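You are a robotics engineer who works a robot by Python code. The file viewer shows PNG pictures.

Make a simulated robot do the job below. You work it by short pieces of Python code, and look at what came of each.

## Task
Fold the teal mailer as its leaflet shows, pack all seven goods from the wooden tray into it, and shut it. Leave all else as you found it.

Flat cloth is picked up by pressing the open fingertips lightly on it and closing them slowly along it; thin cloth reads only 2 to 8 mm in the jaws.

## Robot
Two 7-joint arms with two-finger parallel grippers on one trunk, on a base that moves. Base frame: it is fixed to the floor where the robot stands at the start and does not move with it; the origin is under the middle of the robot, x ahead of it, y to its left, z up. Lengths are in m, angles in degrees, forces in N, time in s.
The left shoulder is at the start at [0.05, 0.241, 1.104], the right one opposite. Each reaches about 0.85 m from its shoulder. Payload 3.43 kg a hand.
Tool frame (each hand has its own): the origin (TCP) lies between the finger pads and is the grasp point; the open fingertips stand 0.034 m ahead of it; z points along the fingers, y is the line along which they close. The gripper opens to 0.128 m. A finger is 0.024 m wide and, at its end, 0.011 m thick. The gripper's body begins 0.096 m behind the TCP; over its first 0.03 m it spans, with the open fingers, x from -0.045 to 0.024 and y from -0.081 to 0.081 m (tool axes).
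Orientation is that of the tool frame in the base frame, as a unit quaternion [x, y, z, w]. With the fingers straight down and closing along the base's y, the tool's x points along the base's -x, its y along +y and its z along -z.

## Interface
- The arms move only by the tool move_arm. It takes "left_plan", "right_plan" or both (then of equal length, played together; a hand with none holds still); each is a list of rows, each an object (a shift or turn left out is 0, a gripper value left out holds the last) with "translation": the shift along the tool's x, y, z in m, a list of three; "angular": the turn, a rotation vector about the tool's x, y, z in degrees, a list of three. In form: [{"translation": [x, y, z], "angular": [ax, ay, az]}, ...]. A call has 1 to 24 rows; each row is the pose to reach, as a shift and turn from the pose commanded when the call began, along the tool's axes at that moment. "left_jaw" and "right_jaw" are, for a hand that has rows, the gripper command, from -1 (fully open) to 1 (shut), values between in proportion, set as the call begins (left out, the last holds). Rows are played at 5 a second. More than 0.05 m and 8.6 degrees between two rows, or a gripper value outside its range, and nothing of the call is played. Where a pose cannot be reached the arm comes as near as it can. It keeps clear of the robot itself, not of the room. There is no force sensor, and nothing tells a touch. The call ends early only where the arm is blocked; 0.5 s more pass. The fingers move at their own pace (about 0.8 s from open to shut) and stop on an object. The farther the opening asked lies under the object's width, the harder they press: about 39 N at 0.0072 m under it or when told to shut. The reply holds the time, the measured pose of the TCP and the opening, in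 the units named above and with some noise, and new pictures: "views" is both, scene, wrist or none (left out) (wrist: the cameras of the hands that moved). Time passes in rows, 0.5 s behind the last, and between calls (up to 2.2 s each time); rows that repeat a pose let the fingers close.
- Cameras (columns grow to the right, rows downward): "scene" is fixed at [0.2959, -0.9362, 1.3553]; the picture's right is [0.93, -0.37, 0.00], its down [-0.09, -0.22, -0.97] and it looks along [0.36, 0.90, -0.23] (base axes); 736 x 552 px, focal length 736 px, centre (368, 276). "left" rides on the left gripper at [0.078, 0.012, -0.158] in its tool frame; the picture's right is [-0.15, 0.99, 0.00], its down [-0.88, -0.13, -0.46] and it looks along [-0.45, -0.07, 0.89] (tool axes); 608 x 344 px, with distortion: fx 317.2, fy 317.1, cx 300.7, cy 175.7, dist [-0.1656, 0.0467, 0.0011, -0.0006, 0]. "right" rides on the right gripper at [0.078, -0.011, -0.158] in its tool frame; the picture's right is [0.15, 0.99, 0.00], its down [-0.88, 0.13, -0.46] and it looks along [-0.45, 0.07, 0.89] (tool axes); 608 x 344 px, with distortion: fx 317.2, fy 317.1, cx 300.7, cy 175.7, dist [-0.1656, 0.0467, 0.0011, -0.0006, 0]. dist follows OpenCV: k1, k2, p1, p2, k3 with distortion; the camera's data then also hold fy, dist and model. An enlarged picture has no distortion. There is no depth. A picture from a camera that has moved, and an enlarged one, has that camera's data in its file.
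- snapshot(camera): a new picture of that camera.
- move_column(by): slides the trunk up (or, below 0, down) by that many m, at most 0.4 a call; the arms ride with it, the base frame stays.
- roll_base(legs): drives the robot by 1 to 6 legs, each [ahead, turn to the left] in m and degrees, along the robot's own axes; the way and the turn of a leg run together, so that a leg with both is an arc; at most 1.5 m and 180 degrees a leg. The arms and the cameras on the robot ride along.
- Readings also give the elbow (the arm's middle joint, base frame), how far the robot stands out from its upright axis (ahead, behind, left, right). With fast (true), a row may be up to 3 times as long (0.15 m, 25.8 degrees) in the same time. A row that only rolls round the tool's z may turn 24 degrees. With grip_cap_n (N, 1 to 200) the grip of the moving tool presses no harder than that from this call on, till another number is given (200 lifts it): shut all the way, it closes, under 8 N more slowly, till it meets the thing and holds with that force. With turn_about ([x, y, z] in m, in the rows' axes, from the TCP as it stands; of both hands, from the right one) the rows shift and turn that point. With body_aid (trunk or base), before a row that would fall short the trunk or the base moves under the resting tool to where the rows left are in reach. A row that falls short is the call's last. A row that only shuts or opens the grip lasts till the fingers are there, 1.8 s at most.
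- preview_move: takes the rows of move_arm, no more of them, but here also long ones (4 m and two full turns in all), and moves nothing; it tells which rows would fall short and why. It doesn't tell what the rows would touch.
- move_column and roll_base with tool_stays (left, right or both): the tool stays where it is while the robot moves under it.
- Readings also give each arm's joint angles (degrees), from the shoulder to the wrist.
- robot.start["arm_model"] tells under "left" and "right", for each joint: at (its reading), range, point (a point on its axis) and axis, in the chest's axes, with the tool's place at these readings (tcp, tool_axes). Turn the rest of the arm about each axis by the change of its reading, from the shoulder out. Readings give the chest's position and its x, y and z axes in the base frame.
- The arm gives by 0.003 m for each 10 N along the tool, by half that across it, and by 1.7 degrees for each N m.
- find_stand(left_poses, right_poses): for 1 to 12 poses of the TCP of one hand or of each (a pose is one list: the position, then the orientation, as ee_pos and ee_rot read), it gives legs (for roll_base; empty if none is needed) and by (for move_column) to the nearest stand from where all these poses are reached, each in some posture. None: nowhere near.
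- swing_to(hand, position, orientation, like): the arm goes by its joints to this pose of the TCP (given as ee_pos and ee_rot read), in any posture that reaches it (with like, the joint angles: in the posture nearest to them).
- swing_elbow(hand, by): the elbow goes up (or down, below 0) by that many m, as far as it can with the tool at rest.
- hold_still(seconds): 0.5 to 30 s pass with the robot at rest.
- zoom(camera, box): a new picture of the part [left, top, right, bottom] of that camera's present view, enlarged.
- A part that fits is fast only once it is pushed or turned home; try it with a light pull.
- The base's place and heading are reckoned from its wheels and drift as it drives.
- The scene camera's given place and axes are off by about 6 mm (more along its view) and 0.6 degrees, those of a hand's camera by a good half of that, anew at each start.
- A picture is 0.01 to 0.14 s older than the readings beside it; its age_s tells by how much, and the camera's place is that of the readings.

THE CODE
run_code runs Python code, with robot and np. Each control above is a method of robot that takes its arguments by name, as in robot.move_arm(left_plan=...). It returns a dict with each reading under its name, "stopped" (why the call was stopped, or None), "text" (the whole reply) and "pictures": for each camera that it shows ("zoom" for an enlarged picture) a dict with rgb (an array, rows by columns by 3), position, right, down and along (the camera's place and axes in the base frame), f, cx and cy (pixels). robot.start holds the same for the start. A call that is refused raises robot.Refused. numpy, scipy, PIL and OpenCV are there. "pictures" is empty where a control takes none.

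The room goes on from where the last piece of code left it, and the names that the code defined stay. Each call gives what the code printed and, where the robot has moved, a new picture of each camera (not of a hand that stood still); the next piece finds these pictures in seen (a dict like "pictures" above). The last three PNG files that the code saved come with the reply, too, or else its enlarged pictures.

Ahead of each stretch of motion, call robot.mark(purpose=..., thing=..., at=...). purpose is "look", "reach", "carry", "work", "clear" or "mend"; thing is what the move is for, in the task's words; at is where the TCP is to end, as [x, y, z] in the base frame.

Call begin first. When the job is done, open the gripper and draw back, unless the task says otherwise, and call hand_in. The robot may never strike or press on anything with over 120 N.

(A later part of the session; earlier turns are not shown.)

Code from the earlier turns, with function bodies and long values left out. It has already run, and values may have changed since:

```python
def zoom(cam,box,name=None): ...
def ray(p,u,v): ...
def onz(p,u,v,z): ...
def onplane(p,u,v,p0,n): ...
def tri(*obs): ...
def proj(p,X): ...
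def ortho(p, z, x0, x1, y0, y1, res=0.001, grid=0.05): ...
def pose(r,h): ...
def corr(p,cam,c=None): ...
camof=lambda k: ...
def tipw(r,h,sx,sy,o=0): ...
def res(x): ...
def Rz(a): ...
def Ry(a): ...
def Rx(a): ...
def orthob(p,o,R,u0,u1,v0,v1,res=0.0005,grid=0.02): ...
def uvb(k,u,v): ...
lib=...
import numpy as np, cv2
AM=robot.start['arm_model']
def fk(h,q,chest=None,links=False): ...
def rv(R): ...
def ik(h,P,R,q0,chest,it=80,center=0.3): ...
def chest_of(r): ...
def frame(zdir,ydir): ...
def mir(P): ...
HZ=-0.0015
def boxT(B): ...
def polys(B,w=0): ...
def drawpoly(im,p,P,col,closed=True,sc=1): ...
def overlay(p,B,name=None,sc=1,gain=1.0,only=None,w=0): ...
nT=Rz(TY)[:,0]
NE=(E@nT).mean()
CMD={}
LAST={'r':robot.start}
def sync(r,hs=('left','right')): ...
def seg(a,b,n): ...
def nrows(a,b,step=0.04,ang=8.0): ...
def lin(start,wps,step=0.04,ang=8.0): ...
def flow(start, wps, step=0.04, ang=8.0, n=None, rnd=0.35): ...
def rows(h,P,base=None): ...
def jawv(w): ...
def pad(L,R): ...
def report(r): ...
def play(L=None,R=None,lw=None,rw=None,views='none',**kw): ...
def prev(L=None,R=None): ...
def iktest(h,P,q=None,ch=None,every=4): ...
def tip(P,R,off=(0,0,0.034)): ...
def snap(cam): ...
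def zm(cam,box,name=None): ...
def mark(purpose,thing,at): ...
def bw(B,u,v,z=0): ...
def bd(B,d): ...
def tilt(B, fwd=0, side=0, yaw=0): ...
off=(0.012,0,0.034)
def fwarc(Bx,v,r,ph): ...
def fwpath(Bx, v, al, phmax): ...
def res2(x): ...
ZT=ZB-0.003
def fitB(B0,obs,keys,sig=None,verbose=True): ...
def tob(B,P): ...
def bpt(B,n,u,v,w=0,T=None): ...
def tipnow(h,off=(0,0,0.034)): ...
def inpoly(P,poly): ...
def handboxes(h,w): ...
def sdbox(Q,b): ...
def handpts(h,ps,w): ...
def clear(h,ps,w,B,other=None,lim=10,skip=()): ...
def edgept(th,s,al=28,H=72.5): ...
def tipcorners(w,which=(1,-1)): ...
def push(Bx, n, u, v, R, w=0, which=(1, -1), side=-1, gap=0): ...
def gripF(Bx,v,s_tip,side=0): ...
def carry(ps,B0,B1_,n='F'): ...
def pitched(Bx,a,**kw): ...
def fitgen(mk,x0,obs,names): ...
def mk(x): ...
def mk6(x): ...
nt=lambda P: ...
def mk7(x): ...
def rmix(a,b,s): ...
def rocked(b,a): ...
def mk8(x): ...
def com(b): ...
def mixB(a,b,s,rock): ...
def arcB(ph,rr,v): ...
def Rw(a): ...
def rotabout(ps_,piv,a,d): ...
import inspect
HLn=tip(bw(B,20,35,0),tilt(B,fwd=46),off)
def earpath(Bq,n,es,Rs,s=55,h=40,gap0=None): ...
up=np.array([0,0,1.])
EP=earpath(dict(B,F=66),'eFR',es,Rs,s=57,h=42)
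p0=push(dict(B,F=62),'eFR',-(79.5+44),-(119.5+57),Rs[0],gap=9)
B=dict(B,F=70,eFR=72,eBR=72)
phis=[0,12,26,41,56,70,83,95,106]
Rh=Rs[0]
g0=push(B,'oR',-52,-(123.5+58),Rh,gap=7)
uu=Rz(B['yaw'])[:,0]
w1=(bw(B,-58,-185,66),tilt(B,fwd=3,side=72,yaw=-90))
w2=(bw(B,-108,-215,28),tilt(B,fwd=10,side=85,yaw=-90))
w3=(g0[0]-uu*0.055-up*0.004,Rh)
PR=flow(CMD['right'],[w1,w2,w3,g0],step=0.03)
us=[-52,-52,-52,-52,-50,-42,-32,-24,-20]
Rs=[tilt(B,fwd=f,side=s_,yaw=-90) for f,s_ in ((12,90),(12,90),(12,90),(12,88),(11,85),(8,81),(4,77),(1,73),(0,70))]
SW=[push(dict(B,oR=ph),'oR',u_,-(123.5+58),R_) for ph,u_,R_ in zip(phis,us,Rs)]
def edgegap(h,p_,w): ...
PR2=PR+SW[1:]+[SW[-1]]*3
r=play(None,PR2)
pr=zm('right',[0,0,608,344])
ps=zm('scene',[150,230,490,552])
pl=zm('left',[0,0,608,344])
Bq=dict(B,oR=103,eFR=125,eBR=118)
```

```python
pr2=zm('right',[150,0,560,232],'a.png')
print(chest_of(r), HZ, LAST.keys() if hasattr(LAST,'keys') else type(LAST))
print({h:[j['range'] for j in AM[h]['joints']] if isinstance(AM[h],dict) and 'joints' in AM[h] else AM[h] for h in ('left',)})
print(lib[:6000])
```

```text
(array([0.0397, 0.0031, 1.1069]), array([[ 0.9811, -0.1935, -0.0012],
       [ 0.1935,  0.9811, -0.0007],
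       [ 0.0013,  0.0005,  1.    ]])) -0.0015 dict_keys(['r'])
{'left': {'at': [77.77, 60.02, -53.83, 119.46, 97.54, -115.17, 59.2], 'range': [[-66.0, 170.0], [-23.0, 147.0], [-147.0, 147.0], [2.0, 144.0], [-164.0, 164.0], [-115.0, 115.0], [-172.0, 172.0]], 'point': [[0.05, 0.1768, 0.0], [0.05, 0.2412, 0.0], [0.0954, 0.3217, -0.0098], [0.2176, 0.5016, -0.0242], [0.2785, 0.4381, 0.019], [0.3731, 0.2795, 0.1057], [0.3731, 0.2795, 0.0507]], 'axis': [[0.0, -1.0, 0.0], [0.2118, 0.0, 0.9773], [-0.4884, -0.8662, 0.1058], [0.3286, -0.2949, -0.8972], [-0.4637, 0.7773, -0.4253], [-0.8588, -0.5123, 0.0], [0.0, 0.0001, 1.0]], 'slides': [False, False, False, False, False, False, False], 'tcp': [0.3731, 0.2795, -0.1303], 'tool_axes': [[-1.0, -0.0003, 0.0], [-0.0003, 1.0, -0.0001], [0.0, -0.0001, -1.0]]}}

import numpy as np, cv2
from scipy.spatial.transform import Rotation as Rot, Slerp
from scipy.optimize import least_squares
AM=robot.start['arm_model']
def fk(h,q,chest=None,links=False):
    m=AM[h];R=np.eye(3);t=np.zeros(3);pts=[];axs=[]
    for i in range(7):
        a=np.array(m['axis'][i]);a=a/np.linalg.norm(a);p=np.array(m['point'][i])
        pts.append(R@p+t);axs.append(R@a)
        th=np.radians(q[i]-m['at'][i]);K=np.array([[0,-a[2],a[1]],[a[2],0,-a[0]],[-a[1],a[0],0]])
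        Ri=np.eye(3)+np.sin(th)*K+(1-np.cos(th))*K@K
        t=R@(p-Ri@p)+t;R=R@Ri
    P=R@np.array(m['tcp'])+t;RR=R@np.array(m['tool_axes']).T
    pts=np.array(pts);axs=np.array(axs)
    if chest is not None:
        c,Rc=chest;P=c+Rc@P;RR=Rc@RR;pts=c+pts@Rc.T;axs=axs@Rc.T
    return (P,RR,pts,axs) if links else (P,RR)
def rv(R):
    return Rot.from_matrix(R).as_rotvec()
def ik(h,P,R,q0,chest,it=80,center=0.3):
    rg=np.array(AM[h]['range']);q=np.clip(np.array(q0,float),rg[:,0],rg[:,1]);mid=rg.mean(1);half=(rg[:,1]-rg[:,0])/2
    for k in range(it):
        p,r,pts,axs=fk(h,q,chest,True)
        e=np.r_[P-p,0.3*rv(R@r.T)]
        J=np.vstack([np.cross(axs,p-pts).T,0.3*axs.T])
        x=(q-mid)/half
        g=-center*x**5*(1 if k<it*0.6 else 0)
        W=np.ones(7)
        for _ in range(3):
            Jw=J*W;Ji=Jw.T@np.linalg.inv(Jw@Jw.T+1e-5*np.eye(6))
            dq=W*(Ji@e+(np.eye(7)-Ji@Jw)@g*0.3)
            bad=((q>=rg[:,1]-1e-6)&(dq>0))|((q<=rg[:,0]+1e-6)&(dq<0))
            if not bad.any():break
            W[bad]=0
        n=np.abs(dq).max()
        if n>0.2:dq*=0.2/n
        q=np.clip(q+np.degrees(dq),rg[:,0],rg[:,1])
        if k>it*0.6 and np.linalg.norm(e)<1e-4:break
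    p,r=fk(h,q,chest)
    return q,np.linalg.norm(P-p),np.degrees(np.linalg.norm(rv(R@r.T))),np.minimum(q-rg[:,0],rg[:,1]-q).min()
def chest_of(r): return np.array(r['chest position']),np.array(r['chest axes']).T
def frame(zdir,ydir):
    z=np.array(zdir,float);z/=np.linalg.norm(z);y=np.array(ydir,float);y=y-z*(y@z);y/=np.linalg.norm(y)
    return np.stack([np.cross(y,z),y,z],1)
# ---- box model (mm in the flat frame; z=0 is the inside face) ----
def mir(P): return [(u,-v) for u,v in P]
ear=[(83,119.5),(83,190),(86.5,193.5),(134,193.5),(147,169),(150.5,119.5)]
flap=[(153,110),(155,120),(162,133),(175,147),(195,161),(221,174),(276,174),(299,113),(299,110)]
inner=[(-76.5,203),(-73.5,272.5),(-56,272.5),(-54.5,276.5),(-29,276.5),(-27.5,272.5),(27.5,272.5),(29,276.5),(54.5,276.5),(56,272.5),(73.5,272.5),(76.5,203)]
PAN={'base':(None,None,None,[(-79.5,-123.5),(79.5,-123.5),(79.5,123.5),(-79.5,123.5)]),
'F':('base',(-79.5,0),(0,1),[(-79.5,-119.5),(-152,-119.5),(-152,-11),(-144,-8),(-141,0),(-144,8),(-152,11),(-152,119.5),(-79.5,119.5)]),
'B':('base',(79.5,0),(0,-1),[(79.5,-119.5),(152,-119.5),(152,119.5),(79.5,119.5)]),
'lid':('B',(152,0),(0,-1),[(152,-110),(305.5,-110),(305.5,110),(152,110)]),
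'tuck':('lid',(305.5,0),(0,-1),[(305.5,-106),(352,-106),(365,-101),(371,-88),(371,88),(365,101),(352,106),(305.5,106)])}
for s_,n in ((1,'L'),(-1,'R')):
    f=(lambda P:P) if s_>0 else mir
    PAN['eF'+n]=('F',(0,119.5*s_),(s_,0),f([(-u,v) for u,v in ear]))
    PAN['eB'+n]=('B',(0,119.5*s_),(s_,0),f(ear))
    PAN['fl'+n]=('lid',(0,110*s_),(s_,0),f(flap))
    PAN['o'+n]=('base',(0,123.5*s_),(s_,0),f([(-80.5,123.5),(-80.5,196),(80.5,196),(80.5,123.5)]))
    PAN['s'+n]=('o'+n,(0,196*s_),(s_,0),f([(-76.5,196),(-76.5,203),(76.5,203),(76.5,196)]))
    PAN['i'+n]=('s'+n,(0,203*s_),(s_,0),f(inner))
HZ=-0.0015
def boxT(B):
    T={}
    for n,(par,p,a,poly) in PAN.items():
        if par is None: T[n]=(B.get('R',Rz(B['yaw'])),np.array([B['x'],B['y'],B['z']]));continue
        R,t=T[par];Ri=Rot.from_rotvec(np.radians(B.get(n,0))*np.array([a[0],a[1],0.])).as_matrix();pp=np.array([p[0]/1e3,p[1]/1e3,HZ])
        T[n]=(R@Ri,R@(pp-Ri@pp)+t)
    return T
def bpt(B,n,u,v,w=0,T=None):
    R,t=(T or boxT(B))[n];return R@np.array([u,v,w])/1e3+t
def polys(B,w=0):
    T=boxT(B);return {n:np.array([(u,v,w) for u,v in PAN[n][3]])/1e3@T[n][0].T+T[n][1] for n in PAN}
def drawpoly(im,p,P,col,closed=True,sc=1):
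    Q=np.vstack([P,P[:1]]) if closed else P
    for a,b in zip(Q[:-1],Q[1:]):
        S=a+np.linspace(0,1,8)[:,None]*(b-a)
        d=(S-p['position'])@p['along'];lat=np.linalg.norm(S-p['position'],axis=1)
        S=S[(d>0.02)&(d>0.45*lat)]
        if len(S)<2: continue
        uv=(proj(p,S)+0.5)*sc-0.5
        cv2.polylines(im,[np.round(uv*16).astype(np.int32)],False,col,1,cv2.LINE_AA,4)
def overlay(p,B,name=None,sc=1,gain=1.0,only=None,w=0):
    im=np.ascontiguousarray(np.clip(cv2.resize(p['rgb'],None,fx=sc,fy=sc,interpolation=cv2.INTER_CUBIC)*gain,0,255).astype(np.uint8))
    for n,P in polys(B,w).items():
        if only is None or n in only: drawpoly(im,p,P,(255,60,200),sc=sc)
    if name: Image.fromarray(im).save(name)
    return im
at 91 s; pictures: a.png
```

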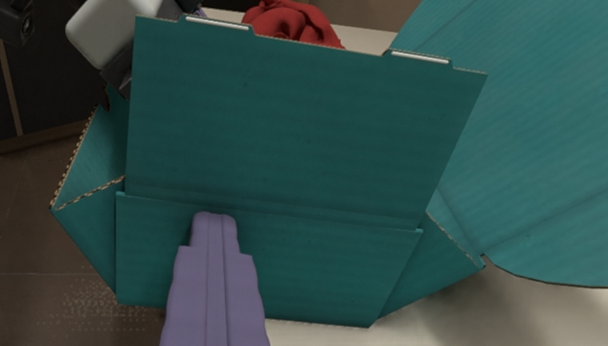

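```python
ob=[(pr2,1,'iR',(-73.5,-272.5,-3),(136,15)),(pr2,1,'iR',(73.5,-272.5,-3),(487,73)),(pr2,1,'oR',(-80.5,-196,-3),(117,194)),(pr2,1,'oR',(80.5,-196,-3),(422,233)),
(pr2,1,'oR',(-80.5,-123.5,-3),(117,303)),(pr2,1,'oR',(80.5,-123.5,-3),(372,326)),(pr2,1,'eFR',(-150.5,-119.5,-3),(50,208)),(pr2,1,'eBR',(150.5,-119.5,-3),(484,266)),
(ps,1,'tuck',(371,-88),(519,133)),(ps,1,'flR',(276,-174),(512,252))]
Bq=fitB(Bq,ob,['x','y','yaw','F','B','lid','oR','iR'])
overlay(pr,Bq,'or.png',1); overlay(ps,Bq,'os.png',1)
B=dict(Bq,oR=50,eFR=72,eBR=72,iR=0)
def rollpose(Bx,sg,wA,zA,sig,W,u=8,flip=False):
    # sg=-1 right wall, +1 left; A = centre of inner fingertip end, w inward from the outer wall's mid plane
    R=tilt(Bx,side=-sg*sig,yaw=180 if flip else 0)
    A=bw(Bx,u,sg*(123.5-wA),zA); inw=Rz(Bx['yaw'])@np.array([0,-sg*np.cos(np.radians(sig)),np.sin(np.radians(sig))])
    return (A-inw*(W/2+0.0055)-R[:,2]*0.034,R)
def standchest(ah,turn,dz=0):
    c,Rc=chest_of(LAST['r']);h0=np.degrees(np.arctan2(Rc[1,0],Rc[0,0]))
    return c+Rz(h0+turn/2)@np.array([ah,0,0])+[0,0,dz],Rz(h0+turn)
def best(h,p_,ch,seeds):
    o=[ik(h,p_[0],p_[1],q0,ch) for q0 in seeds];o=[x for x in o if x[1]<0.001 and x[2]<0.5]
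    return max(o,key=lambda x:x[3]) if o else None
sR=[[87,59,-116,106,-2,28,-110],[75,57,-85,107,-77,36,-38],[70,60,-60,110,-90,100,-60],[40,56,-53,107,-57,42,-150]]
sL=[[a*s for a,s in zip(q,[1,1,1,1,-1,-1,-1])] for q in sR]+[[66,37,-88,122,22,-79,80]]
ops={'L eBL':('left',push(B,'eBL',79.5+46,119.5+58,tilt(B,fwd=-12,side=-48,yaw=90),gap=25)),
'L eFL':('left',push(B,'eFL',-79.5-44,119.5+57,tilt(B,fwd=15,side=-65,yaw=90),gap=10)),
'L fix':('left',tip(bw(B,27,119.5,0),tilt(B,fwd=56),off)),
'L fix0':('left',tip(bw(B,-25,119.5,25),tilt(B,fwd=60),off)),
'R hold':('right',tip(bw(B,10,-35,0),tilt(B))),
'R lid':('right',tip(bw(B,135,-90,40),tilt(B,fwd=-8,side=78,yaw=-90))),
'R roll55':('right',rollpose(B,-1,-50,90,55,0.04)),
'R roll45':('right',rollpose(B,-1,25,110,45,0.04)),
'R roll55f':('right',rollpose(B,-1,-50,90,55,0.04,flip=True)),
'R roll0':('right',rollpose(B,-1,30,20,0,0.04)),'R roll0f':('right',rollpose(B,-1,30,20,0,0.04,flip=True))}
for cand in ((0.11,-12,0),(0.11,-12,0.1),(0.10,-20,0.1),(0.15,0,0.1)):
    ch=standchest(*cand);print(cand)
    for k,(h,p_) in ops.items():
        o=best(h,p_,ch,sR if h=='right' else sL)
        print('  ',k,None if o is None else (o[0].round(0).tolist(),round(o[3])))
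```

```text
{'x': 517.2, 'y': 157.4, 'yaw': 3.4, 'F': 62.3, 'B': 52.3, 'lid': 4.2, 'oR': 98.7, 'iR': 3.0} res mm [0.1, 1.8, -1.0, 1.7, -0.1, 0.5, 0.3, -0.9, 0.2, -1.2, -0.5, -0.8, 0.3, 0.9, -0.8, 1.4, 1.4, -1.4, -0.6, -0.7]
(0.11, -12, 0)
   L eBL ([73.0, 53.0, -82.0, 45.0, 132.0, -97.0, 79.0], 18)
   L eFL ([103.0, 130.0, -128.0, 115.0, 140.0, -70.0, 68.0], 17)
   L fix None
   L fix0 None
   R hold ([90.0, -7.0, -96.0, 82.0, -89.0, 84.0, -95.0], 16)
   R lid ([69.0, 22.0, -91.0, 56.0, -16.0, 64.0, -103.0], 45)
   R roll55 ([53.0, 55.0, -61.0, 115.0, -69.0, 57.0, -141.0], 29)
   R roll45 ([92.0, 43.0, -96.0, 116.0, -69.0, 44.0, -121.0], 28)
   R roll55f ([72.0, 58.0, -84.0, 115.0, -58.0, 47.0, 32.0], 29)
   R roll0 ([95.0, 8.0, -97.0, 98.0, -86.0, 83.0, -95.0], 31)
   R roll0f ([95.0, 8.0, -98.0, 98.0, -86.0, 83.0, 85.0], 31)
(0.11, -12, 0.1)
   L eBL ([63.0, 39.0, -75.0, 22.0, 126.0, -98.0, 65.0], 17)
   L eFL None
   L fix ([29.0, 69.0, -94.0, 135.0, -31.0, -74.0, 106.0], 9)
   L fix0 ([17.0, 71.0, -94.0, 141.0, -47.0, -81.0, 107.0], 3)
   R hold ([76.0, -8.0, -99.0, 77.0, -102.0, 80.0, -97.0], 15)
   R lid ([51.0, 6.0, -55.0, 28.0, -53.0, 81.0, -108.0], 26)
   R roll55 ([35.0, 48.0, -53.0, 106.0, -78.0, 58.0, -152.0], 20)
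   R roll45 ([80.0, 41.0, -101.0, 111.0, -79.0, 37.0, -126.0], 33)
   R roll55f ([60.0, 54.0, -86.0, 107.0, -60.0, 41.0, 20.0], 37)
   R roll0 ([79.0, 8.0, -99.0, 94.0, -101.0, 81.0, -96.0], 31)
   R roll0f ([80.0, 8.0, -99.0, 94.0, -101.0, 80.0, 84.0], 31)
(0.1, -20, 0.1)
   L eBL ([57.0, 54.0, -75.0, 32.0, 132.0, -95.0, 66.0], 20)
   L eFL ([113.0, 139.0, -143.0, 99.0, 135.0, -73.0, 56.0], 4)
   L fix ([25.0, 76.0, -95.0, 137.0, -36.0, -77.0, 115.0], 7)
   L fix0 ([11.0, 76.0, -95.0, 142.0, -51.0, -87.0, 116.0], 2)
   R hold ([74.0, -20.0, -98.0, 63.0, -102.0, 81.0, -107.0], 3)
   R lid None
   R roll55 ([42.0, 35.0, -57.0, 97.0, -80.0, 64.0, -153.0], 19)
   R roll45 ([58.0, 26.0, -72.0, 101.0, -91.0, 60.0, -130.0], 42)
   R roll55f ([63.0, 40.0, -86.0, 97.0, -60.0, 47.0, 19.0], 47)
   R roll0 ([79.0, -4.0, -99.0, 82.0, -100.0, 81.0, -104.0], 19)
   R roll0f ([76.0, -3.0, -95.0, 82.0, -104.0, 84.0, 75.0], 20)
(0.15, 0, 0.1)
   L eBL ([66.0, 26.0, -77.0, 22.0, 122.0, -97.0, 67.0], 18)
   L eFL ([-44.0, 53.0, 16.0, 105.0, 125.0, -71.0, 67.0], 22)
   L fix ([32.0, 57.0, -95.0, 134.0, -29.0, -73.0, 94.0], 10)
   L fix0 ([20.0, 61.0, -95.0, 141.0, -45.0, -77.0, 95.0], 3)
   R hold ([76.0, 9.0, -100.0, 100.0, -106.0, 80.0, -79.0], 32)
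   R lid ([52.0, 41.0, -86.0, 68.0, -15.0, 57.0, -117.0], 55)
   R roll55 ([9.0, 74.0, -39.0, 123.0, -69.0, 40.0, -159.0], 13)
   R roll45 ([82.0, 64.0, -108.0, 131.0, -94.0, 30.0, -112.0], 13)
   R roll55f ([73.0, 78.0, -110.0, 123.0, -48.0, 27.0, 6.0], 21)
   R roll0 ([82.0, 25.0, -104.0, 115.0, -104.0, 78.0, -79.0], 29)
   R roll0f ([93.0, 21.0, -115.0, 115.0, 82.0, -67.0, -77.0], 29)
at 91 s; pictures: or.png, os.png
```

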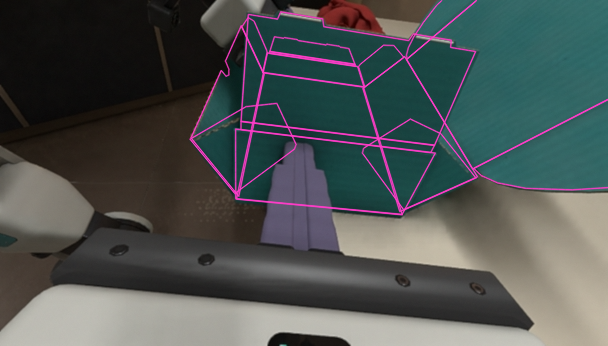

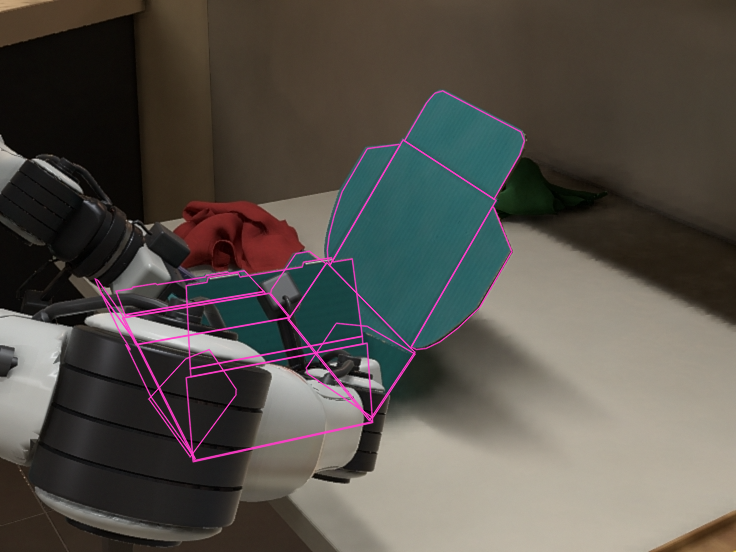

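```python
Rt=tilt(B,fwd=-5,side=-48,yaw=90);print(Rt.round(2)); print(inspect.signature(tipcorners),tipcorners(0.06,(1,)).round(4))
ops['L eBL']=('left',push(B,'eBL',79.5+46,119.5+60,Rt,w=0.07,which=(1 if (Rt[:,1]@uu)>0 else -1,),gap=10))
ops['L eBL2']=('left',(ops['L eBL'][1][0]-Rt[:,2]*0.03,Rt))
for cand in ((0,0,0),(0,0,0.07),(0.04,-8,0),(0.04,-8,0.06)):
    ch=standchest(*cand);print(cand)
    for k,(h,p_) in ops.items():
        o=best(h,p_,ch,sR if h=='right' else sL)
        print('  ',k,None if o is None else (o[0].round(0).tolist(),round(o[3])))
c1=zm('scene',[200,325,320,415],'a.png')
```

```text
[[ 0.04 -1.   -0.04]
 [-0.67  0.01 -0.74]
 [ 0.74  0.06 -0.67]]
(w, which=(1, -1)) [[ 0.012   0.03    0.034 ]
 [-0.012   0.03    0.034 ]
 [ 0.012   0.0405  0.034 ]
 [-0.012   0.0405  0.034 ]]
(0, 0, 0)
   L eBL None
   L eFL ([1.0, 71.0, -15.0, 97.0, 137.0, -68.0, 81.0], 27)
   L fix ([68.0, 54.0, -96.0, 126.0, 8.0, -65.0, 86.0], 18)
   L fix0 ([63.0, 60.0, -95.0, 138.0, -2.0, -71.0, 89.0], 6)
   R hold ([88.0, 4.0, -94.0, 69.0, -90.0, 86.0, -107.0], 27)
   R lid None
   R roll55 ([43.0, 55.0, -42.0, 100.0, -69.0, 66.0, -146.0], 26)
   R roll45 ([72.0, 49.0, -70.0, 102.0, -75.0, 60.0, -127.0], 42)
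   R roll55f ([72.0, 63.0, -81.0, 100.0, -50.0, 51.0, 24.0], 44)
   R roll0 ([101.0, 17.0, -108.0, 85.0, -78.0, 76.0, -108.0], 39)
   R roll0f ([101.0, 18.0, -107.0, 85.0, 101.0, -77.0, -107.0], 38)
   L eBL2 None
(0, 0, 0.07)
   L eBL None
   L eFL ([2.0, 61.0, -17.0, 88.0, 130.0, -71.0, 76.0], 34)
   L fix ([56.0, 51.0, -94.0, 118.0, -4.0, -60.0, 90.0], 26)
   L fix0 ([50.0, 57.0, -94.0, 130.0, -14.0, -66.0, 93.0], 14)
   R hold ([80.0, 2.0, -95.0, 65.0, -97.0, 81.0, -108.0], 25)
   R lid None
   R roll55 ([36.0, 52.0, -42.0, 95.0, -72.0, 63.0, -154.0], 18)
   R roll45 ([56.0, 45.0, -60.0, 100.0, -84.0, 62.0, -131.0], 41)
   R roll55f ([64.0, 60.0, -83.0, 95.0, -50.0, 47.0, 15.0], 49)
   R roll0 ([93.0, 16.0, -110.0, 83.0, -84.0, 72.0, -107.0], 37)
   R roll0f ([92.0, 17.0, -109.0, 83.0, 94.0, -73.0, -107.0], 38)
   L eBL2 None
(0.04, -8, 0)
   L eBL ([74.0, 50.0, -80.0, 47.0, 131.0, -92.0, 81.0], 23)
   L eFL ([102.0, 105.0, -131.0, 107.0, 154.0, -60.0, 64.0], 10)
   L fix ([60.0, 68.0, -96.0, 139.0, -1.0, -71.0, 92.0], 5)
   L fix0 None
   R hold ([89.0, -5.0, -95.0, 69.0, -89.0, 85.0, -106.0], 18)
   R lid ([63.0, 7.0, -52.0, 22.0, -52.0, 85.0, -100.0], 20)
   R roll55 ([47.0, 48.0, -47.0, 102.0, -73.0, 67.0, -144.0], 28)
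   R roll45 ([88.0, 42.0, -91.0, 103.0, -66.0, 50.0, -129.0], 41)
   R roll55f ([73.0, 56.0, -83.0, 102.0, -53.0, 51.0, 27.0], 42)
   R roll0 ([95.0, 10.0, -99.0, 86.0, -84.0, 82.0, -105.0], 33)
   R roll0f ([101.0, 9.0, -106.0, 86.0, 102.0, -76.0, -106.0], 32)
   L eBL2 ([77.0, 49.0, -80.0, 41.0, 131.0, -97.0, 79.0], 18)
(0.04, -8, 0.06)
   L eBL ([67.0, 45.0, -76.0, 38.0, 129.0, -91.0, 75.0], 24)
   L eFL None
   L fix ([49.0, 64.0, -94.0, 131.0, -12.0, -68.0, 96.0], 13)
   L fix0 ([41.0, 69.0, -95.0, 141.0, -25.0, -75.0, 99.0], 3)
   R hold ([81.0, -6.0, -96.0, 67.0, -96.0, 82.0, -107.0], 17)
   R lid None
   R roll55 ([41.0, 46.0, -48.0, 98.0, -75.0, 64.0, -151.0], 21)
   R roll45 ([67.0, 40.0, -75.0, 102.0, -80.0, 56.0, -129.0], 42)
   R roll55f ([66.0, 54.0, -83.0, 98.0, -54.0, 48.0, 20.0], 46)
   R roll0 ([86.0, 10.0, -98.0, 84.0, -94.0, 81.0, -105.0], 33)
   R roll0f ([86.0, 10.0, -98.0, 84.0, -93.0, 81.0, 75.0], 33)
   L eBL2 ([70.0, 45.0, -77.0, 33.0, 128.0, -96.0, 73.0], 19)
at 91 s; pictures: a.png
```

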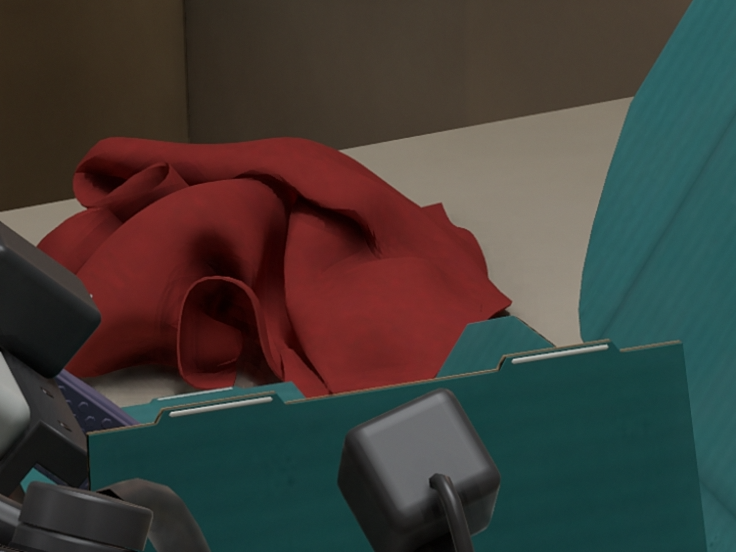

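```python
uu=Rz(B['yaw'])[:,0]; vv=Rz(B['yaw'])[:,1]
WL=0.10
RL0=tilt(B,fwd=0,side=-46,yaw=90); far=1 if (RL0[:,1]@uu)>0 else -1
for gap in (6,12,18):
    pL0=push(B,'eBL',79.5+48,119.5+60,RL0,w=WL,which=(far,),gap=gap)
    print(gap,tob(B,pL0[0]).round(0),clear('left',pL0,WL,B))
pL0=push(B,'eBL',79.5+52,119.5+60,RL0,w=WL,which=(far,),gap=12)
preL=(pL0[0]-RL0[:,2]*0.05+uu*0.003,RL0)
HR=tip(bw(B,20,-37,0),tilt(B)); WR=0.11
Ra=tilt(B,side=70,yaw=-90)
r1=push(dict(B,oR=72),'oR',-20,-(123.5+58),Ra); r2=push(dict(B,oR=46),'oR',-20,-(123.5+64),Ra,gap=2)
r3=tip(bw(B,-18,-252,108),tilt(B,side=62,yaw=-85))
r4=tip(bw(B,-10,-205,165),tilt(B,side=42,yaw=-58))
r5=tip(bw(B,10,-75,135),tilt(B,side=10,yaw=-14))
r6=(HR[0]+up*0.04,HR[1])
PR=[r1,r2]+flow(r2,[r3,r4,r5,r6],n=18)+[(HR[0]+up*0.01,HR[1]),(HR[0]-up*0.013,HR[1])]
l0=CMD['left']
l1=(l0[0]+up*0.075-uu*0.02,l0[1])
l2=(bw(B,10,170,160),rmix(l0[1],RL0,0.62))
PL=[l0]*2+flow(l0,[l1,l2,preL],n=16); PL+= [PL[-1]]*(len(PR)-len(PL))
print(len(PL),len(PR))
for a_,b_ in zip(PL,PR): print(tob(B,a_[0]).round(0),clear('left',a_,0.128,B)[:2],'|',tob(B,b_[0]).round(0),clear('right',b_,0,B,other=('left',a_,0.128))[:2],clear('right',b_,WR,B,other=('left',a_,0.128))[:2])
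prev(PL,PR)
```

```text
6 [ 66. 203.  50.] [(-0.6, 'tip-', 'eBL')]
12 [ 71. 203.  46.] [(4.6, 'tip-', 'eBL')]
18 [ 76. 203.  42.] [(9.9, 'tip-', 'eBL'), (10.0, 'tip+', 'oL')]
22 22
[-0. 25. 23.] [(-6.0, 'tip+', 'table'), (-6.0, 'tip-', 'table')] | [ -20. -181.   62.] [(-6.8, 'fin+', 'iR'), (-6.8, 'fin-', 'iR')] [(-6.9, 'tip+', 'oR'), (-6.8, 'fin+', 'iR')]
[-0. 25. 23.] [(-6.0, 'tip+', 'table'), (-6.0, 'tip-', 'table')] | [ -20. -209.   46.] [(6.9, 'tip+', 'oR'), (6.9, 'tip-', 'oR')] [(6.9, 'tip+', 'oR'), (6.9, 'tip-', 'oR')]
[-10.  25.  61.] [] | [ -19. -233.   71.] [(9.5, 'tip+', 'iR'), (9.7, 'tip-', 'iR')] [(8.1, 'tip+', 'iR')]
[-16.  34.  93.] [] | [ -19. -257.   97.] [] [(9.4, 'tip+', 'iR')]
[-14.  49. 106.] [] | [ -17. -271.  124.] [] []
[-12.  64. 114.] [] | [ -16. -266.  143.] [] []
[ -9.  79. 121.] [] | [ -14. -255.  157.] [] []
[ -6.  94. 128.] [] | [ -12. -244.  170.] [] []
[ -3. 109. 134.] [] | [ -10. -230.  179.] [] []
[  0. 124. 140.] [] | [  -8. -214.  183.] [] []
[  4. 139. 145.] [] | [  -6. -197.  184.] [] []
[  9. 153. 148.] [] | [  -3. -179.  183.] [] []
[ 15. 167. 147.] [] | [  -1. -160.  180.] [] []
[ 22. 180. 144.] [] | [   2. -141.  177.] [] []
[ 32. 192. 135.] [] | [   4. -122.  174.] [] []
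[ 43. 204. 122.] [] | [   7. -103.  169.] [] []
[ 54. 216. 109.] [] | [ 10. -84. 158.] [] []
[ 65. 227.  97.] [] | [ 13. -66. 137.] [] []
[ 77. 239.  84.] [] | [ 17. -52. 105.] [] []
[ 77. 239.  84.] [] | [ 20. -37.  74.] [] []
[ 77. 239.  84.] [] | [ 20. -37.  44.] [(10.0, 'tip+', 'base'), (10.0, 'tip-', 'base')] [(10.0, 'tip+', 'base'), (10.0, 'tip-', 'base')]
[ 77. 239.  84.] [] | [ 20. -37.  21.] [(-10.0, 'tip+', 'table'), (-10.0, 'tip-', 'table')] [(-10.0, 'tip+', 'table'), (-10.0, 'tip-', 'table')]
left hand would fall short: row 19, 20, 21, 22 (row 19: the arm is stretched; short by 0.007 m and 2.0 degrees; no clear posture reaches the last pose from here; it does with the base 0.1 m ahead and 0.0 to the left; it does with the tool turned by [1.0, -10.0, 11.0] degrees about the base axes; with body_aid the robot looks for a place from which the rows are in reach)
at 91 s; pictures: scene
```

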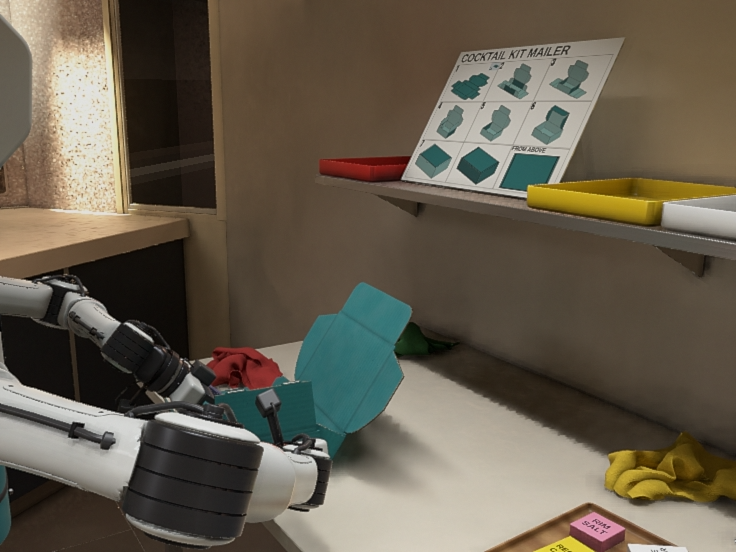

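```python
WL=0.128
RL0=tilt(B,fwd=4,side=-46,yaw=90)
pL0=push(B,'eBL',79.5+52,119.5+60,RL0,w=WL,which=(far,),gap=13)
preL=(pL0[0]-RL0[:,2]*0.035+uu*0.003,RL0)
print(clear('left',pL0,WL,B),clear('left',preL,WL,B))
r1=push(dict(B,oR=70),'oR',-12,-(123.5+58),Ra); r2=push(dict(B,oR=43),'oR',-5,-(123.5+66),Ra,gap=2)
r3=tip(bw(B,-5,-262,102),tilt(B,side=62,yaw=-85))
r4=tip(bw(B,-2,-210,168),tilt(B,side=42,yaw=-58))
PR=[r1,r2]+flow(r2,[r3,r4,r5,r6],n=17)+[(HR[0]+up*0.01,HR[1]),(HR[0]-up*0.013,HR[1])]
l2=(bw(B,5,170,150),rmix(l0[1],RL0,0.65))
PL=[l0]*2+flow(l0,[l1,l2,preL],n=19)
print(len(PL),len(PR))
for a_,b_ in zip(PL,PR):
    c=clear('left',a_,WL,B)[:2],clear('right',b_,WR,dict(B,oR=45),other=('left',a_,WL))[:2]
    if c[0] or c[1]: print(tob(B,a_[0]).round(0),tob(B,b_[0]).round(0),c)
t_=prev(PL,PR)
if 'every row' in t_:
    mark('reach','teal mailer: right hand to hold the floor, left hand behind the back left ear',HR[0])
    r=play(PL,PR,lw=WL,rw=WR)
    pl=zm('left',[0,0,608,344]); pr=zm('right',[0,0,608,344]); ps=zm('scene',[150,230,490,552])
    overlay(pl,B,'ol.png',1); overlay(pr,B,'or.png',1); overlay(ps,B,'os.png',1)
```

```text
[(5.8, 'tip-', 'eBL'), (9.4, 'tip+', 'oL')] []
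21 21
[-0. 25. 23.] [ -12. -183.   61.] ([(-6.0, 'tip+', 'table'), (-6.0, 'tip-', 'table')], [(-10.0, 'fin-', 'iR'), (-7.7, 'fin+', 'iR')])
[-0. 25. 23.] [  -5. -213.   44.] ([(-6.0, 'tip+', 'table'), (-6.0, 'tip-', 'table')], [(4.8, 'tip+', 'oR'), (4.8, 'tip+', 'sR')])
[-9. 25. 57.] [  -5. -240.   69.] ([], [(5.3, 'tip+', 'iR'), (8.8, 'tip-', 'iR')])
[-16.  31.  88.] [  -5. -267.   95.] ([], [(5.9, 'tip+', 'iR')])
[ 50. 216.  83.] [ 20. -37.  44.] ([], [(10.0, 'tip+', 'base'), (10.0, 'tip-', 'base')])
[ 59. 225.  69.] [ 20. -37.  21.] ([], [(-10.0, 'tip+', 'table'), (-10.0, 'tip-', 'table')])
every row is in reach
left pos [0.5608 0.3855 0.8729] err mm [-1.8  0.4  0.1] deg [-0.1 -0.1  0.2] w 0.1281 q [69.6, 37.6, -53.5, 41.8, 108.2, -94.9, 85.7]
right pos [0.539  0.1217 0.8378] err mm [-0.4  0.  13.3] deg [-0.1 -0.1  0.1] w 0.1099 q [105.4, -2.4, -123.0, 66.4, -60.4, 67.5, -114.0]
t 96.4 stopped None chest [0.0381, 0.0026, 1.1069]
at 96 s; pictures: scene, right, left, ol.png, or.png, os.png
```

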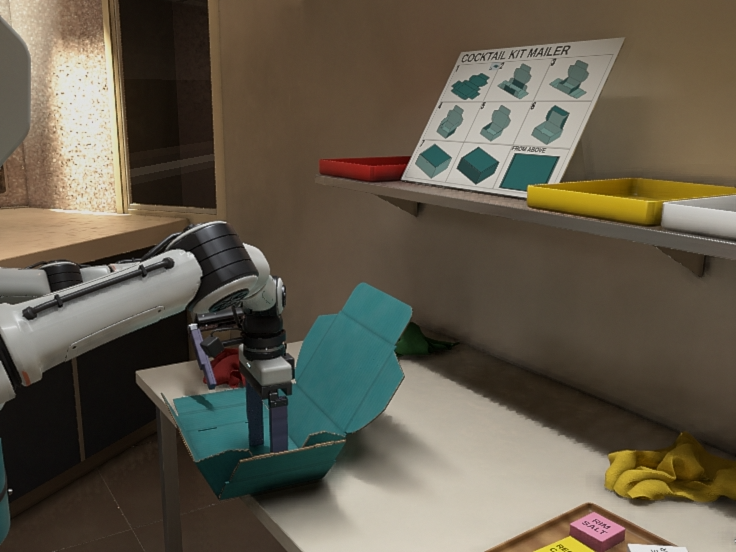

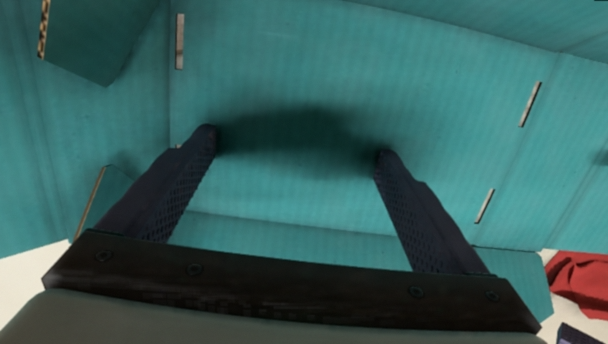

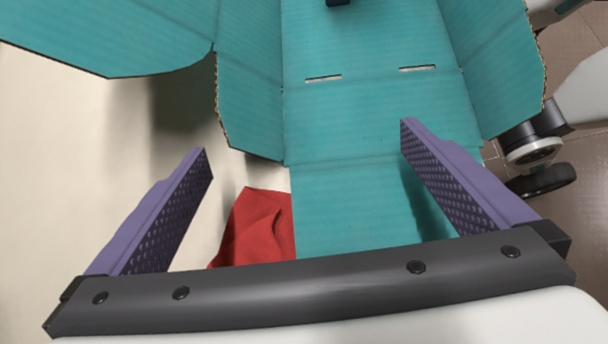

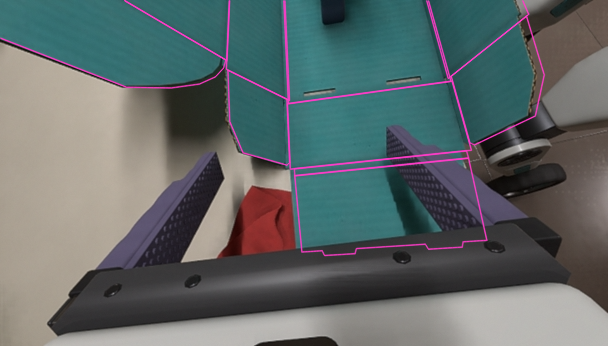

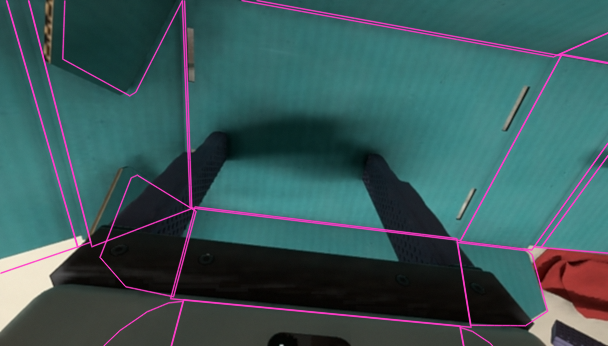

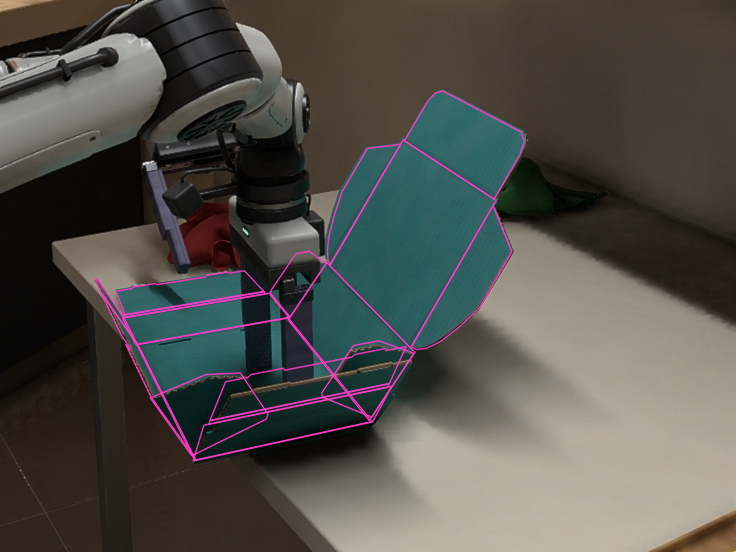

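```python
B=dict(B,oR=44,eFR=66,eBR=62,F=64)
def earpath2(Bq,n,es,Rs,w,which,s=57,h=42):
    su=1 if n[1]=='B' else -1; sv=1 if n[2]=='L' else -1
    return [(push(dict(Bq,**{n:e}),n,su*(79.5+h),sv*(119.5+s),R,w=w,which=which),dict(Bq,**{n:e})) for e,R in zip(es,Rs)]
es=[22,44,66,88,108,126,143]
Rs=[tilt(B,fwd=f,side=s_,yaw=90) for f,s_ in ((4,-46),(4,-47),(4,-48),(4,-49),(5,-50),(6,-50),(7,-50))]
EP=earpath2(dict(B,B=55),'eBL',es,Rs,WL,(far,),s=56,h=42)
for (p_,b),e in zip(EP,es): print(e,tob(B,p_[0]).round(0),clear('left',p_,WL,b,other=('right',HR,WR)))
PL=[pL0]+[x[0] for x in EP]; PL+= [PL[-1]]*2
t_=prev(PL,None)
if 'every row' in t_:
    mark('work','back left ear of the teal mailer: fold it in',PL[-1][0])
    r=play(PL,None)
    pl=zm('left',[0,0,608,344]); pr=zm('right',[0,0,608,344]); ps=zm('scene',[150,230,490,552])
    Bq=dict(B,B=55,eBL=140)
    overlay(pl,Bq,'ol.png',1); overlay(pr,Bq,'or.png',1); overlay(ps,Bq,'os.png',1)
```

```text
22 [ 25. 196.  58.] [(-2.4, 'tip-', 'eBL'), (7.1, 'fin-', 'eBL')]
44 [  8. 190.  69.] [(0.9, 'tip-', 'eBL')]
66 [ -6. 175.  78.] [(1.2, 'tip-', 'eBL')]
88 [-14. 153.  84.] [(0.6, 'tip-', 'eBL')]
108 [-14. 131.  82.] [(0.5, 'tip-', 'eBL')]
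126 [-10. 112.  78.] [(0.1, 'tip-', 'eBL')]
143 [-0. 97. 70.] [(0.3, 'tip-', 'eBL')]
every row is in reach
left pos [0.5093 0.2534 0.8733] err mm [-1.8 -0.6 -0.7] deg [ 0.  -0.1  0.1] w 0.1281 q [54.8, 47.9, -51.6, 85.8, 110.6, -73.5, 110.5]
right pos [0.539  0.1217 0.8378] err mm [-0.4  0.  13.3] deg [-0.1 -0.1  0.1] w 0.1099 q [105.6, -2.3, -122.9, 66.4, -60.3, 67.6, -114.1]
t 98.7 stopped None chest [0.0378, 0.0034, 1.1037]
at 99 s; pictures: scene, left, ol.png, or.png, os.png
```

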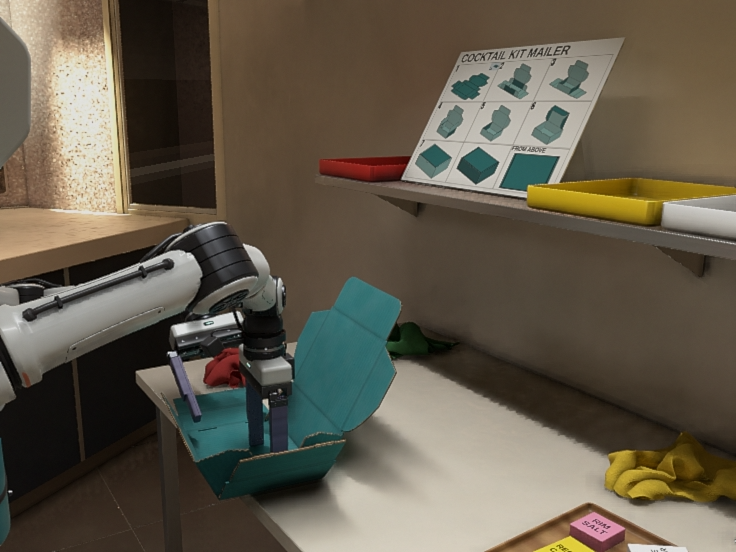

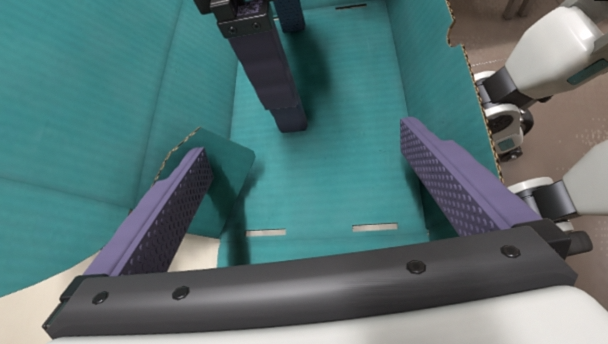

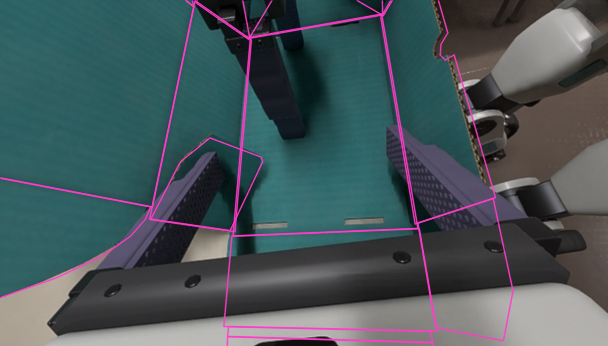

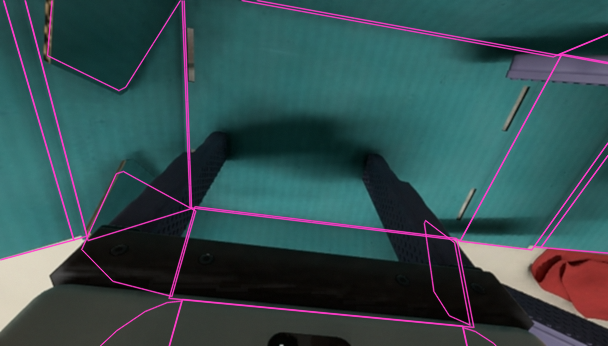

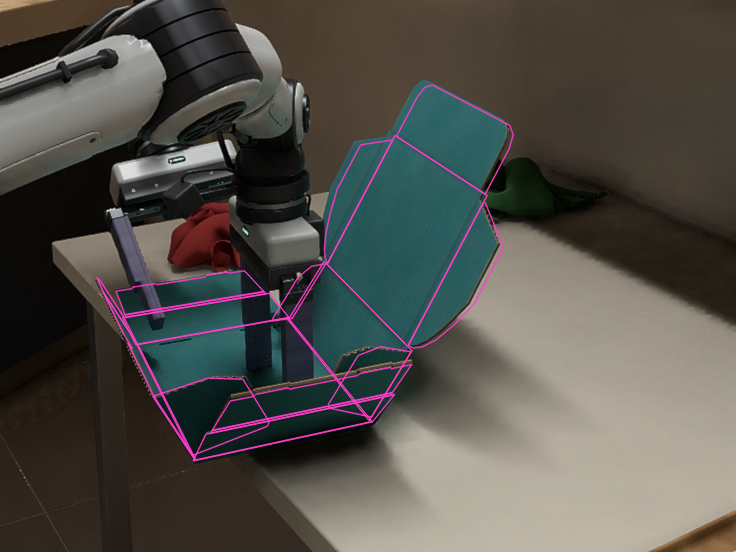

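```python
pl2=zm('left',[110,100,330,270],'a.png')
ob=[(pl,1,'eBL',(134,193.5,-3),(207,135)),(pl,1,'eBL',(86.5,193.5,-3),(260,156)),(pl,1,'eBL',(150.5,119.5,-3),(150,219)),(ps,1,'tuck',(371,-88),(507,124)),(ps,1,'flR',(276,-174),(498,244))]
Bq=fitB(Bq,ob,['B','lid','eBL'])
overlay(pl2,Bq,'ol.png',1)
for e in (150,158,165):
    for f in (7,16):
        R_=tilt(B,fwd=f,side=-50,yaw=90);b=dict(Bq,eBL=e);p_=push(b,'eBL',79.5+42,119.5+56,R_,w=WL,which=(far,))
        print(e,f,tob(B,p_[0]).round(0),clear('left',p_,WL,b,other=('right',HR,WR)))
```

```text
{'B': 55.8, 'lid': 4.3, 'eBL': 146.0} res mm [1.5, 0.8, -1.1, -0.7, 1.1, 1.0, -1.2, -0.9, 2.3, 1.4]
150 7 [ 3. 93. 68.] [(-0.2, 'tip-', 'eBL')]
150 16 [ 0. 83. 60.] [(0.0, 'tip-', 'eBL')]
158 7 [ 7. 89. 65.] [(-0.2, 'tip-', 'eBL')]
158 16 [ 5. 80. 57.] [(-0.1, 'tip-', 'eBL')]
165 7 [11. 87. 62.] [(-0.1, 'tip-', 'eBL')]
165 16 [ 9. 77. 54.] [(-0.2, 'tip-', 'eBL')]
at 99 s; pictures: a.png, ol.png
```

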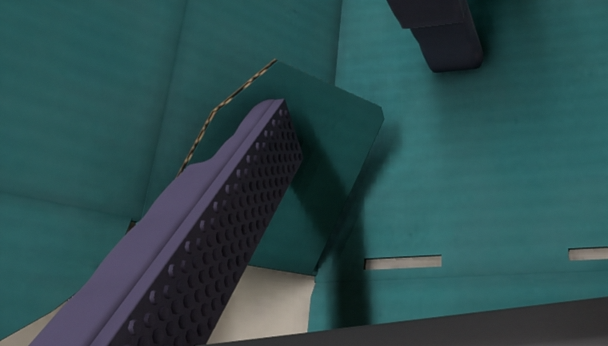

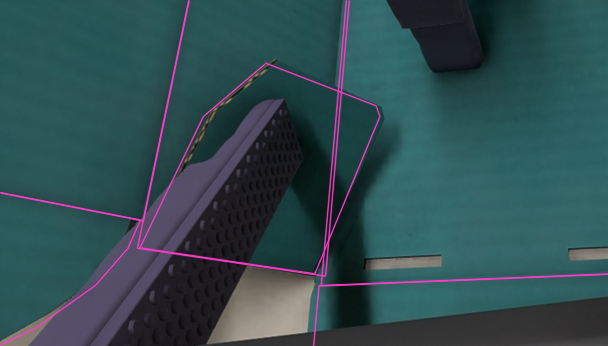

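```python
PL=[push(dict(Bq,eBL=e),'eBL',79.5+42,119.5+56,tilt(B,fwd=f,side=-50,yaw=90),w=WL,which=(far,)) for e,f in ((154,10),(163,12))]
PL+=[PL[-1]]
mark('work','back left ear of the teal mailer: press its crease',PL[-1][0])
r=play(PL,None)
pl=zm('left',[0,0,608,344]); ps=zm('scene',[150,230,490,552]); pl2=zm('left',[110,100,330,270],'a.png')
Bq=dict(Bq,eBL=163)
overlay(pl,Bq,'ol.png',1); overlay(ps,Bq,'os.png',1)
```

```text
left pos [0.5199 0.2404 0.8599] err mm [-0.8  0.3 -2. ] deg [-0.  -0.3 -0. ] w 0.1281 q [51.8, 48.1, -51.7, 89.6, 106.8, -65.6, 112.4]
right pos [0.539  0.1217 0.8378] err mm [-0.4  0.  13.3] deg [-0.1 -0.1  0.1] w 0.11 q [105.6, -2.4, -122.9, 66.4, -60.3, 67.6, -114.1]
t 100.2 stopped None chest [0.0378, 0.0034, 1.1037]
at 100 s; pictures: scene, left, a.png, ol.png, os.png
```

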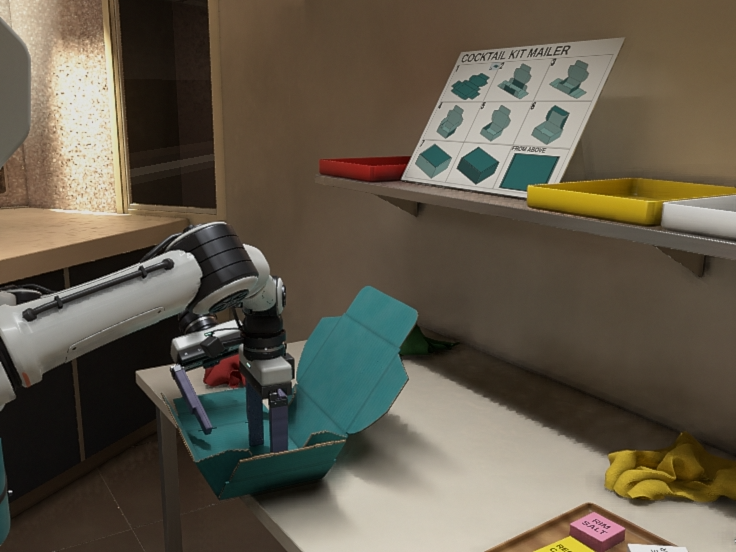

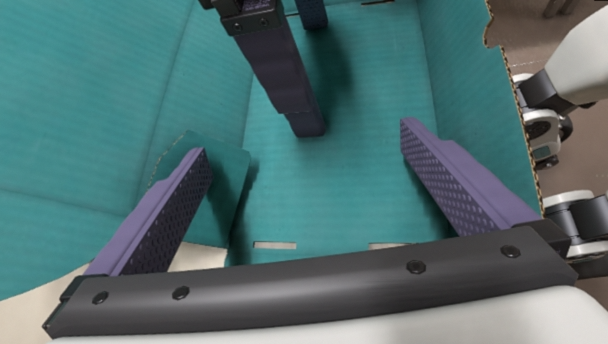

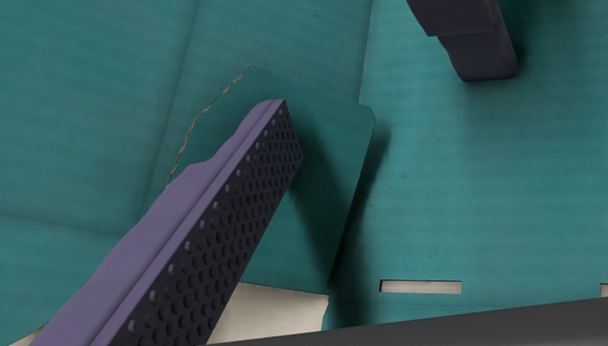

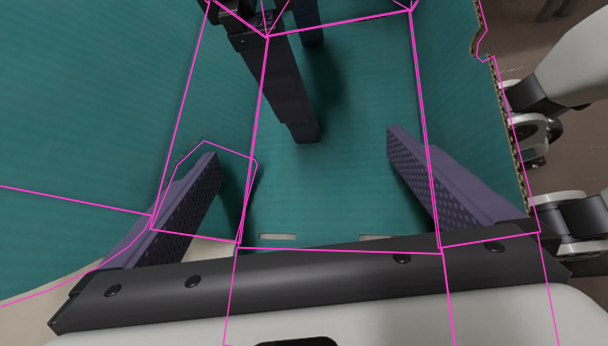

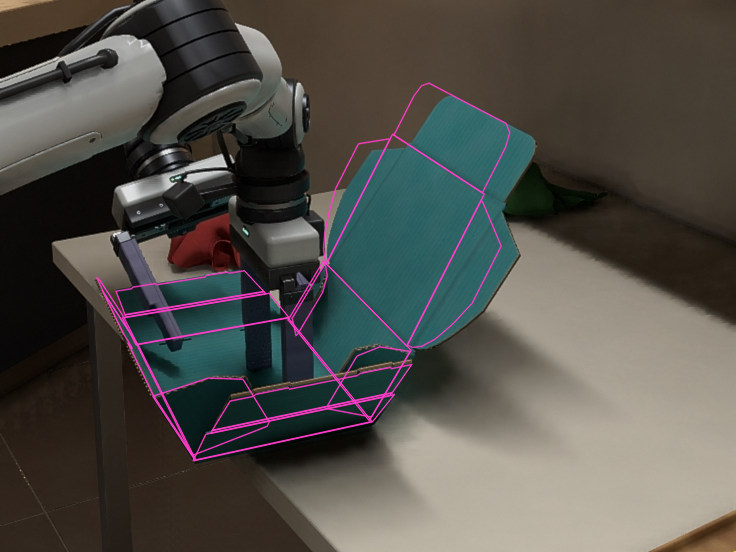

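```python
ob=[(pl2,1,'eBL',(134,193.5,-3),(250,66)),(pl2,1,'eBL',(86.5,193.5,-3),(372,107)),(pl2,1,'eBL',(83,190,-3),(375,120)),(ps,1,'tuck',(371,-88),(531,137)),(ps,1,'flR',(276,-174),(520,256)),(ps,1,'eBR',(150.5,-119.5),(416,355))]
Bq=fitB(Bq,ob,['B','lid','eBL'])
B=dict(Bq,eBL=85)
es=[0,22,44,66,88,108,126,143,157,168]
Fs=[64,66,68,69,69,68,66,64,62,60]
Rs=[tilt(B,fwd=f,side=s_,yaw=90) for f,s_ in ((20,-58),(19,-58),(16,-57),(12,-56),(7,-55),(2,-54),(-3,-53),(-8,-52),(-12,-52),(-14,-52))]
EP=[earpath2(dict(B,F=F_),'eFL',[e],[R_],0,(1,-1),s=56,h=42)[0] for e,F_,R_ in zip(es,Fs,Rs)]
for (p_,b),e in zip(EP,es): print(e,tob(B,p_[0]).round(0),clear('left',p_,0,b,other=('right',HR,WR)))
p0=push(dict(B,F=62),'eFL',-(79.5+44),119.5+57,Rs[0],gap=9)
w1=(bw(B,-8,165,95),tilt(B,fwd=12,side=-52,yaw=90))
w2=(bw(B,-65,232,85),tilt(B,fwd=16,side=-56,yaw=90))
w3=(p0[0]-Rs[0][:,2]*0.044,Rs[0])
PL=flow(CMD['left'],[w1,w2,w3,p0],step=0.04)
for p_ in PL: print(tob(B,p_[0]).round(0),clear('left',p_,0,B)[:3],clear('left',p_,0.128,B)[:3])
PL2=PL+[x[0] for x in EP]+[EP[-1][0]]*2
print(len(PL2));t_=prev(PL2,None)
```

```text
{'B': 49.6, 'lid': 4.3, 'eBL': 159.7} res mm [-0.3, 3.8, -0.4, 3.2, 0.6, 2.4, -0.2, 1.2, -1.0, -0.2, 0.1, -0.5]
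0 [-123.  202.   46.] [(-0.1, 'tip-', 'eFL'), (9.7, 'tip+', 'eFL')]
22 [-101.  204.   56.] [(0.6, 'tip-', 'eFL'), (8.1, 'tip+', 'eFL')]
44 [-78. 196.  66.] [(1.3, 'tip-', 'eFL'), (5.6, 'tip+', 'eFL')]
66 [-58. 180.  73.] [(1.0, 'tip-', 'eFL'), (2.6, 'tip+', 'eFL')]
88 [-47. 158.  77.] [(0.8, 'tip-', 'eFL'), (0.9, 'tip+', 'eFL')]
108 [-44. 139.  78.] [(0.8, 'tip+', 'eFL'), (3.5, 'tip-', 'eFL')]
126 [-48. 122.  78.] [(-0.2, 'tip+', 'eFL'), (5.5, 'tip-', 'eFL')]
143 [-56. 106.  75.] [(0.6, 'tip+', 'eFL'), (6.5, 'tip-', 'eFL')]
157 [-64.  98.  70.] [(0.5, 'tip+', 'eFL'), (7.4, 'tip-', 'eFL')]
168 [-72.  93.  67.] [(0.1, 'tip+', 'eFL'), (8.0, 'tip-', 'eFL'), (8.9, 'tip+', 'F')]
[  2. 115.  73.] [] [(-6.2, 'tip-', 'eBL'), (-4.4, 'fin-', 'eBL')]
[ -6. 149.  87.] [] [(0.1, 'tip-', 'eBL')]
[-22. 181.  92.] [] []
[-45. 209.  88.] [] [(-5.0, 'tip+', 'eFL')]
[-74. 230.  82.] [] []
[-110.  235.   74.] [] []
[-143.  232.   61.] [] []
[-133.  203.   42.] [] []
20
every row is in reach
at 100 s; pictures: scene
```

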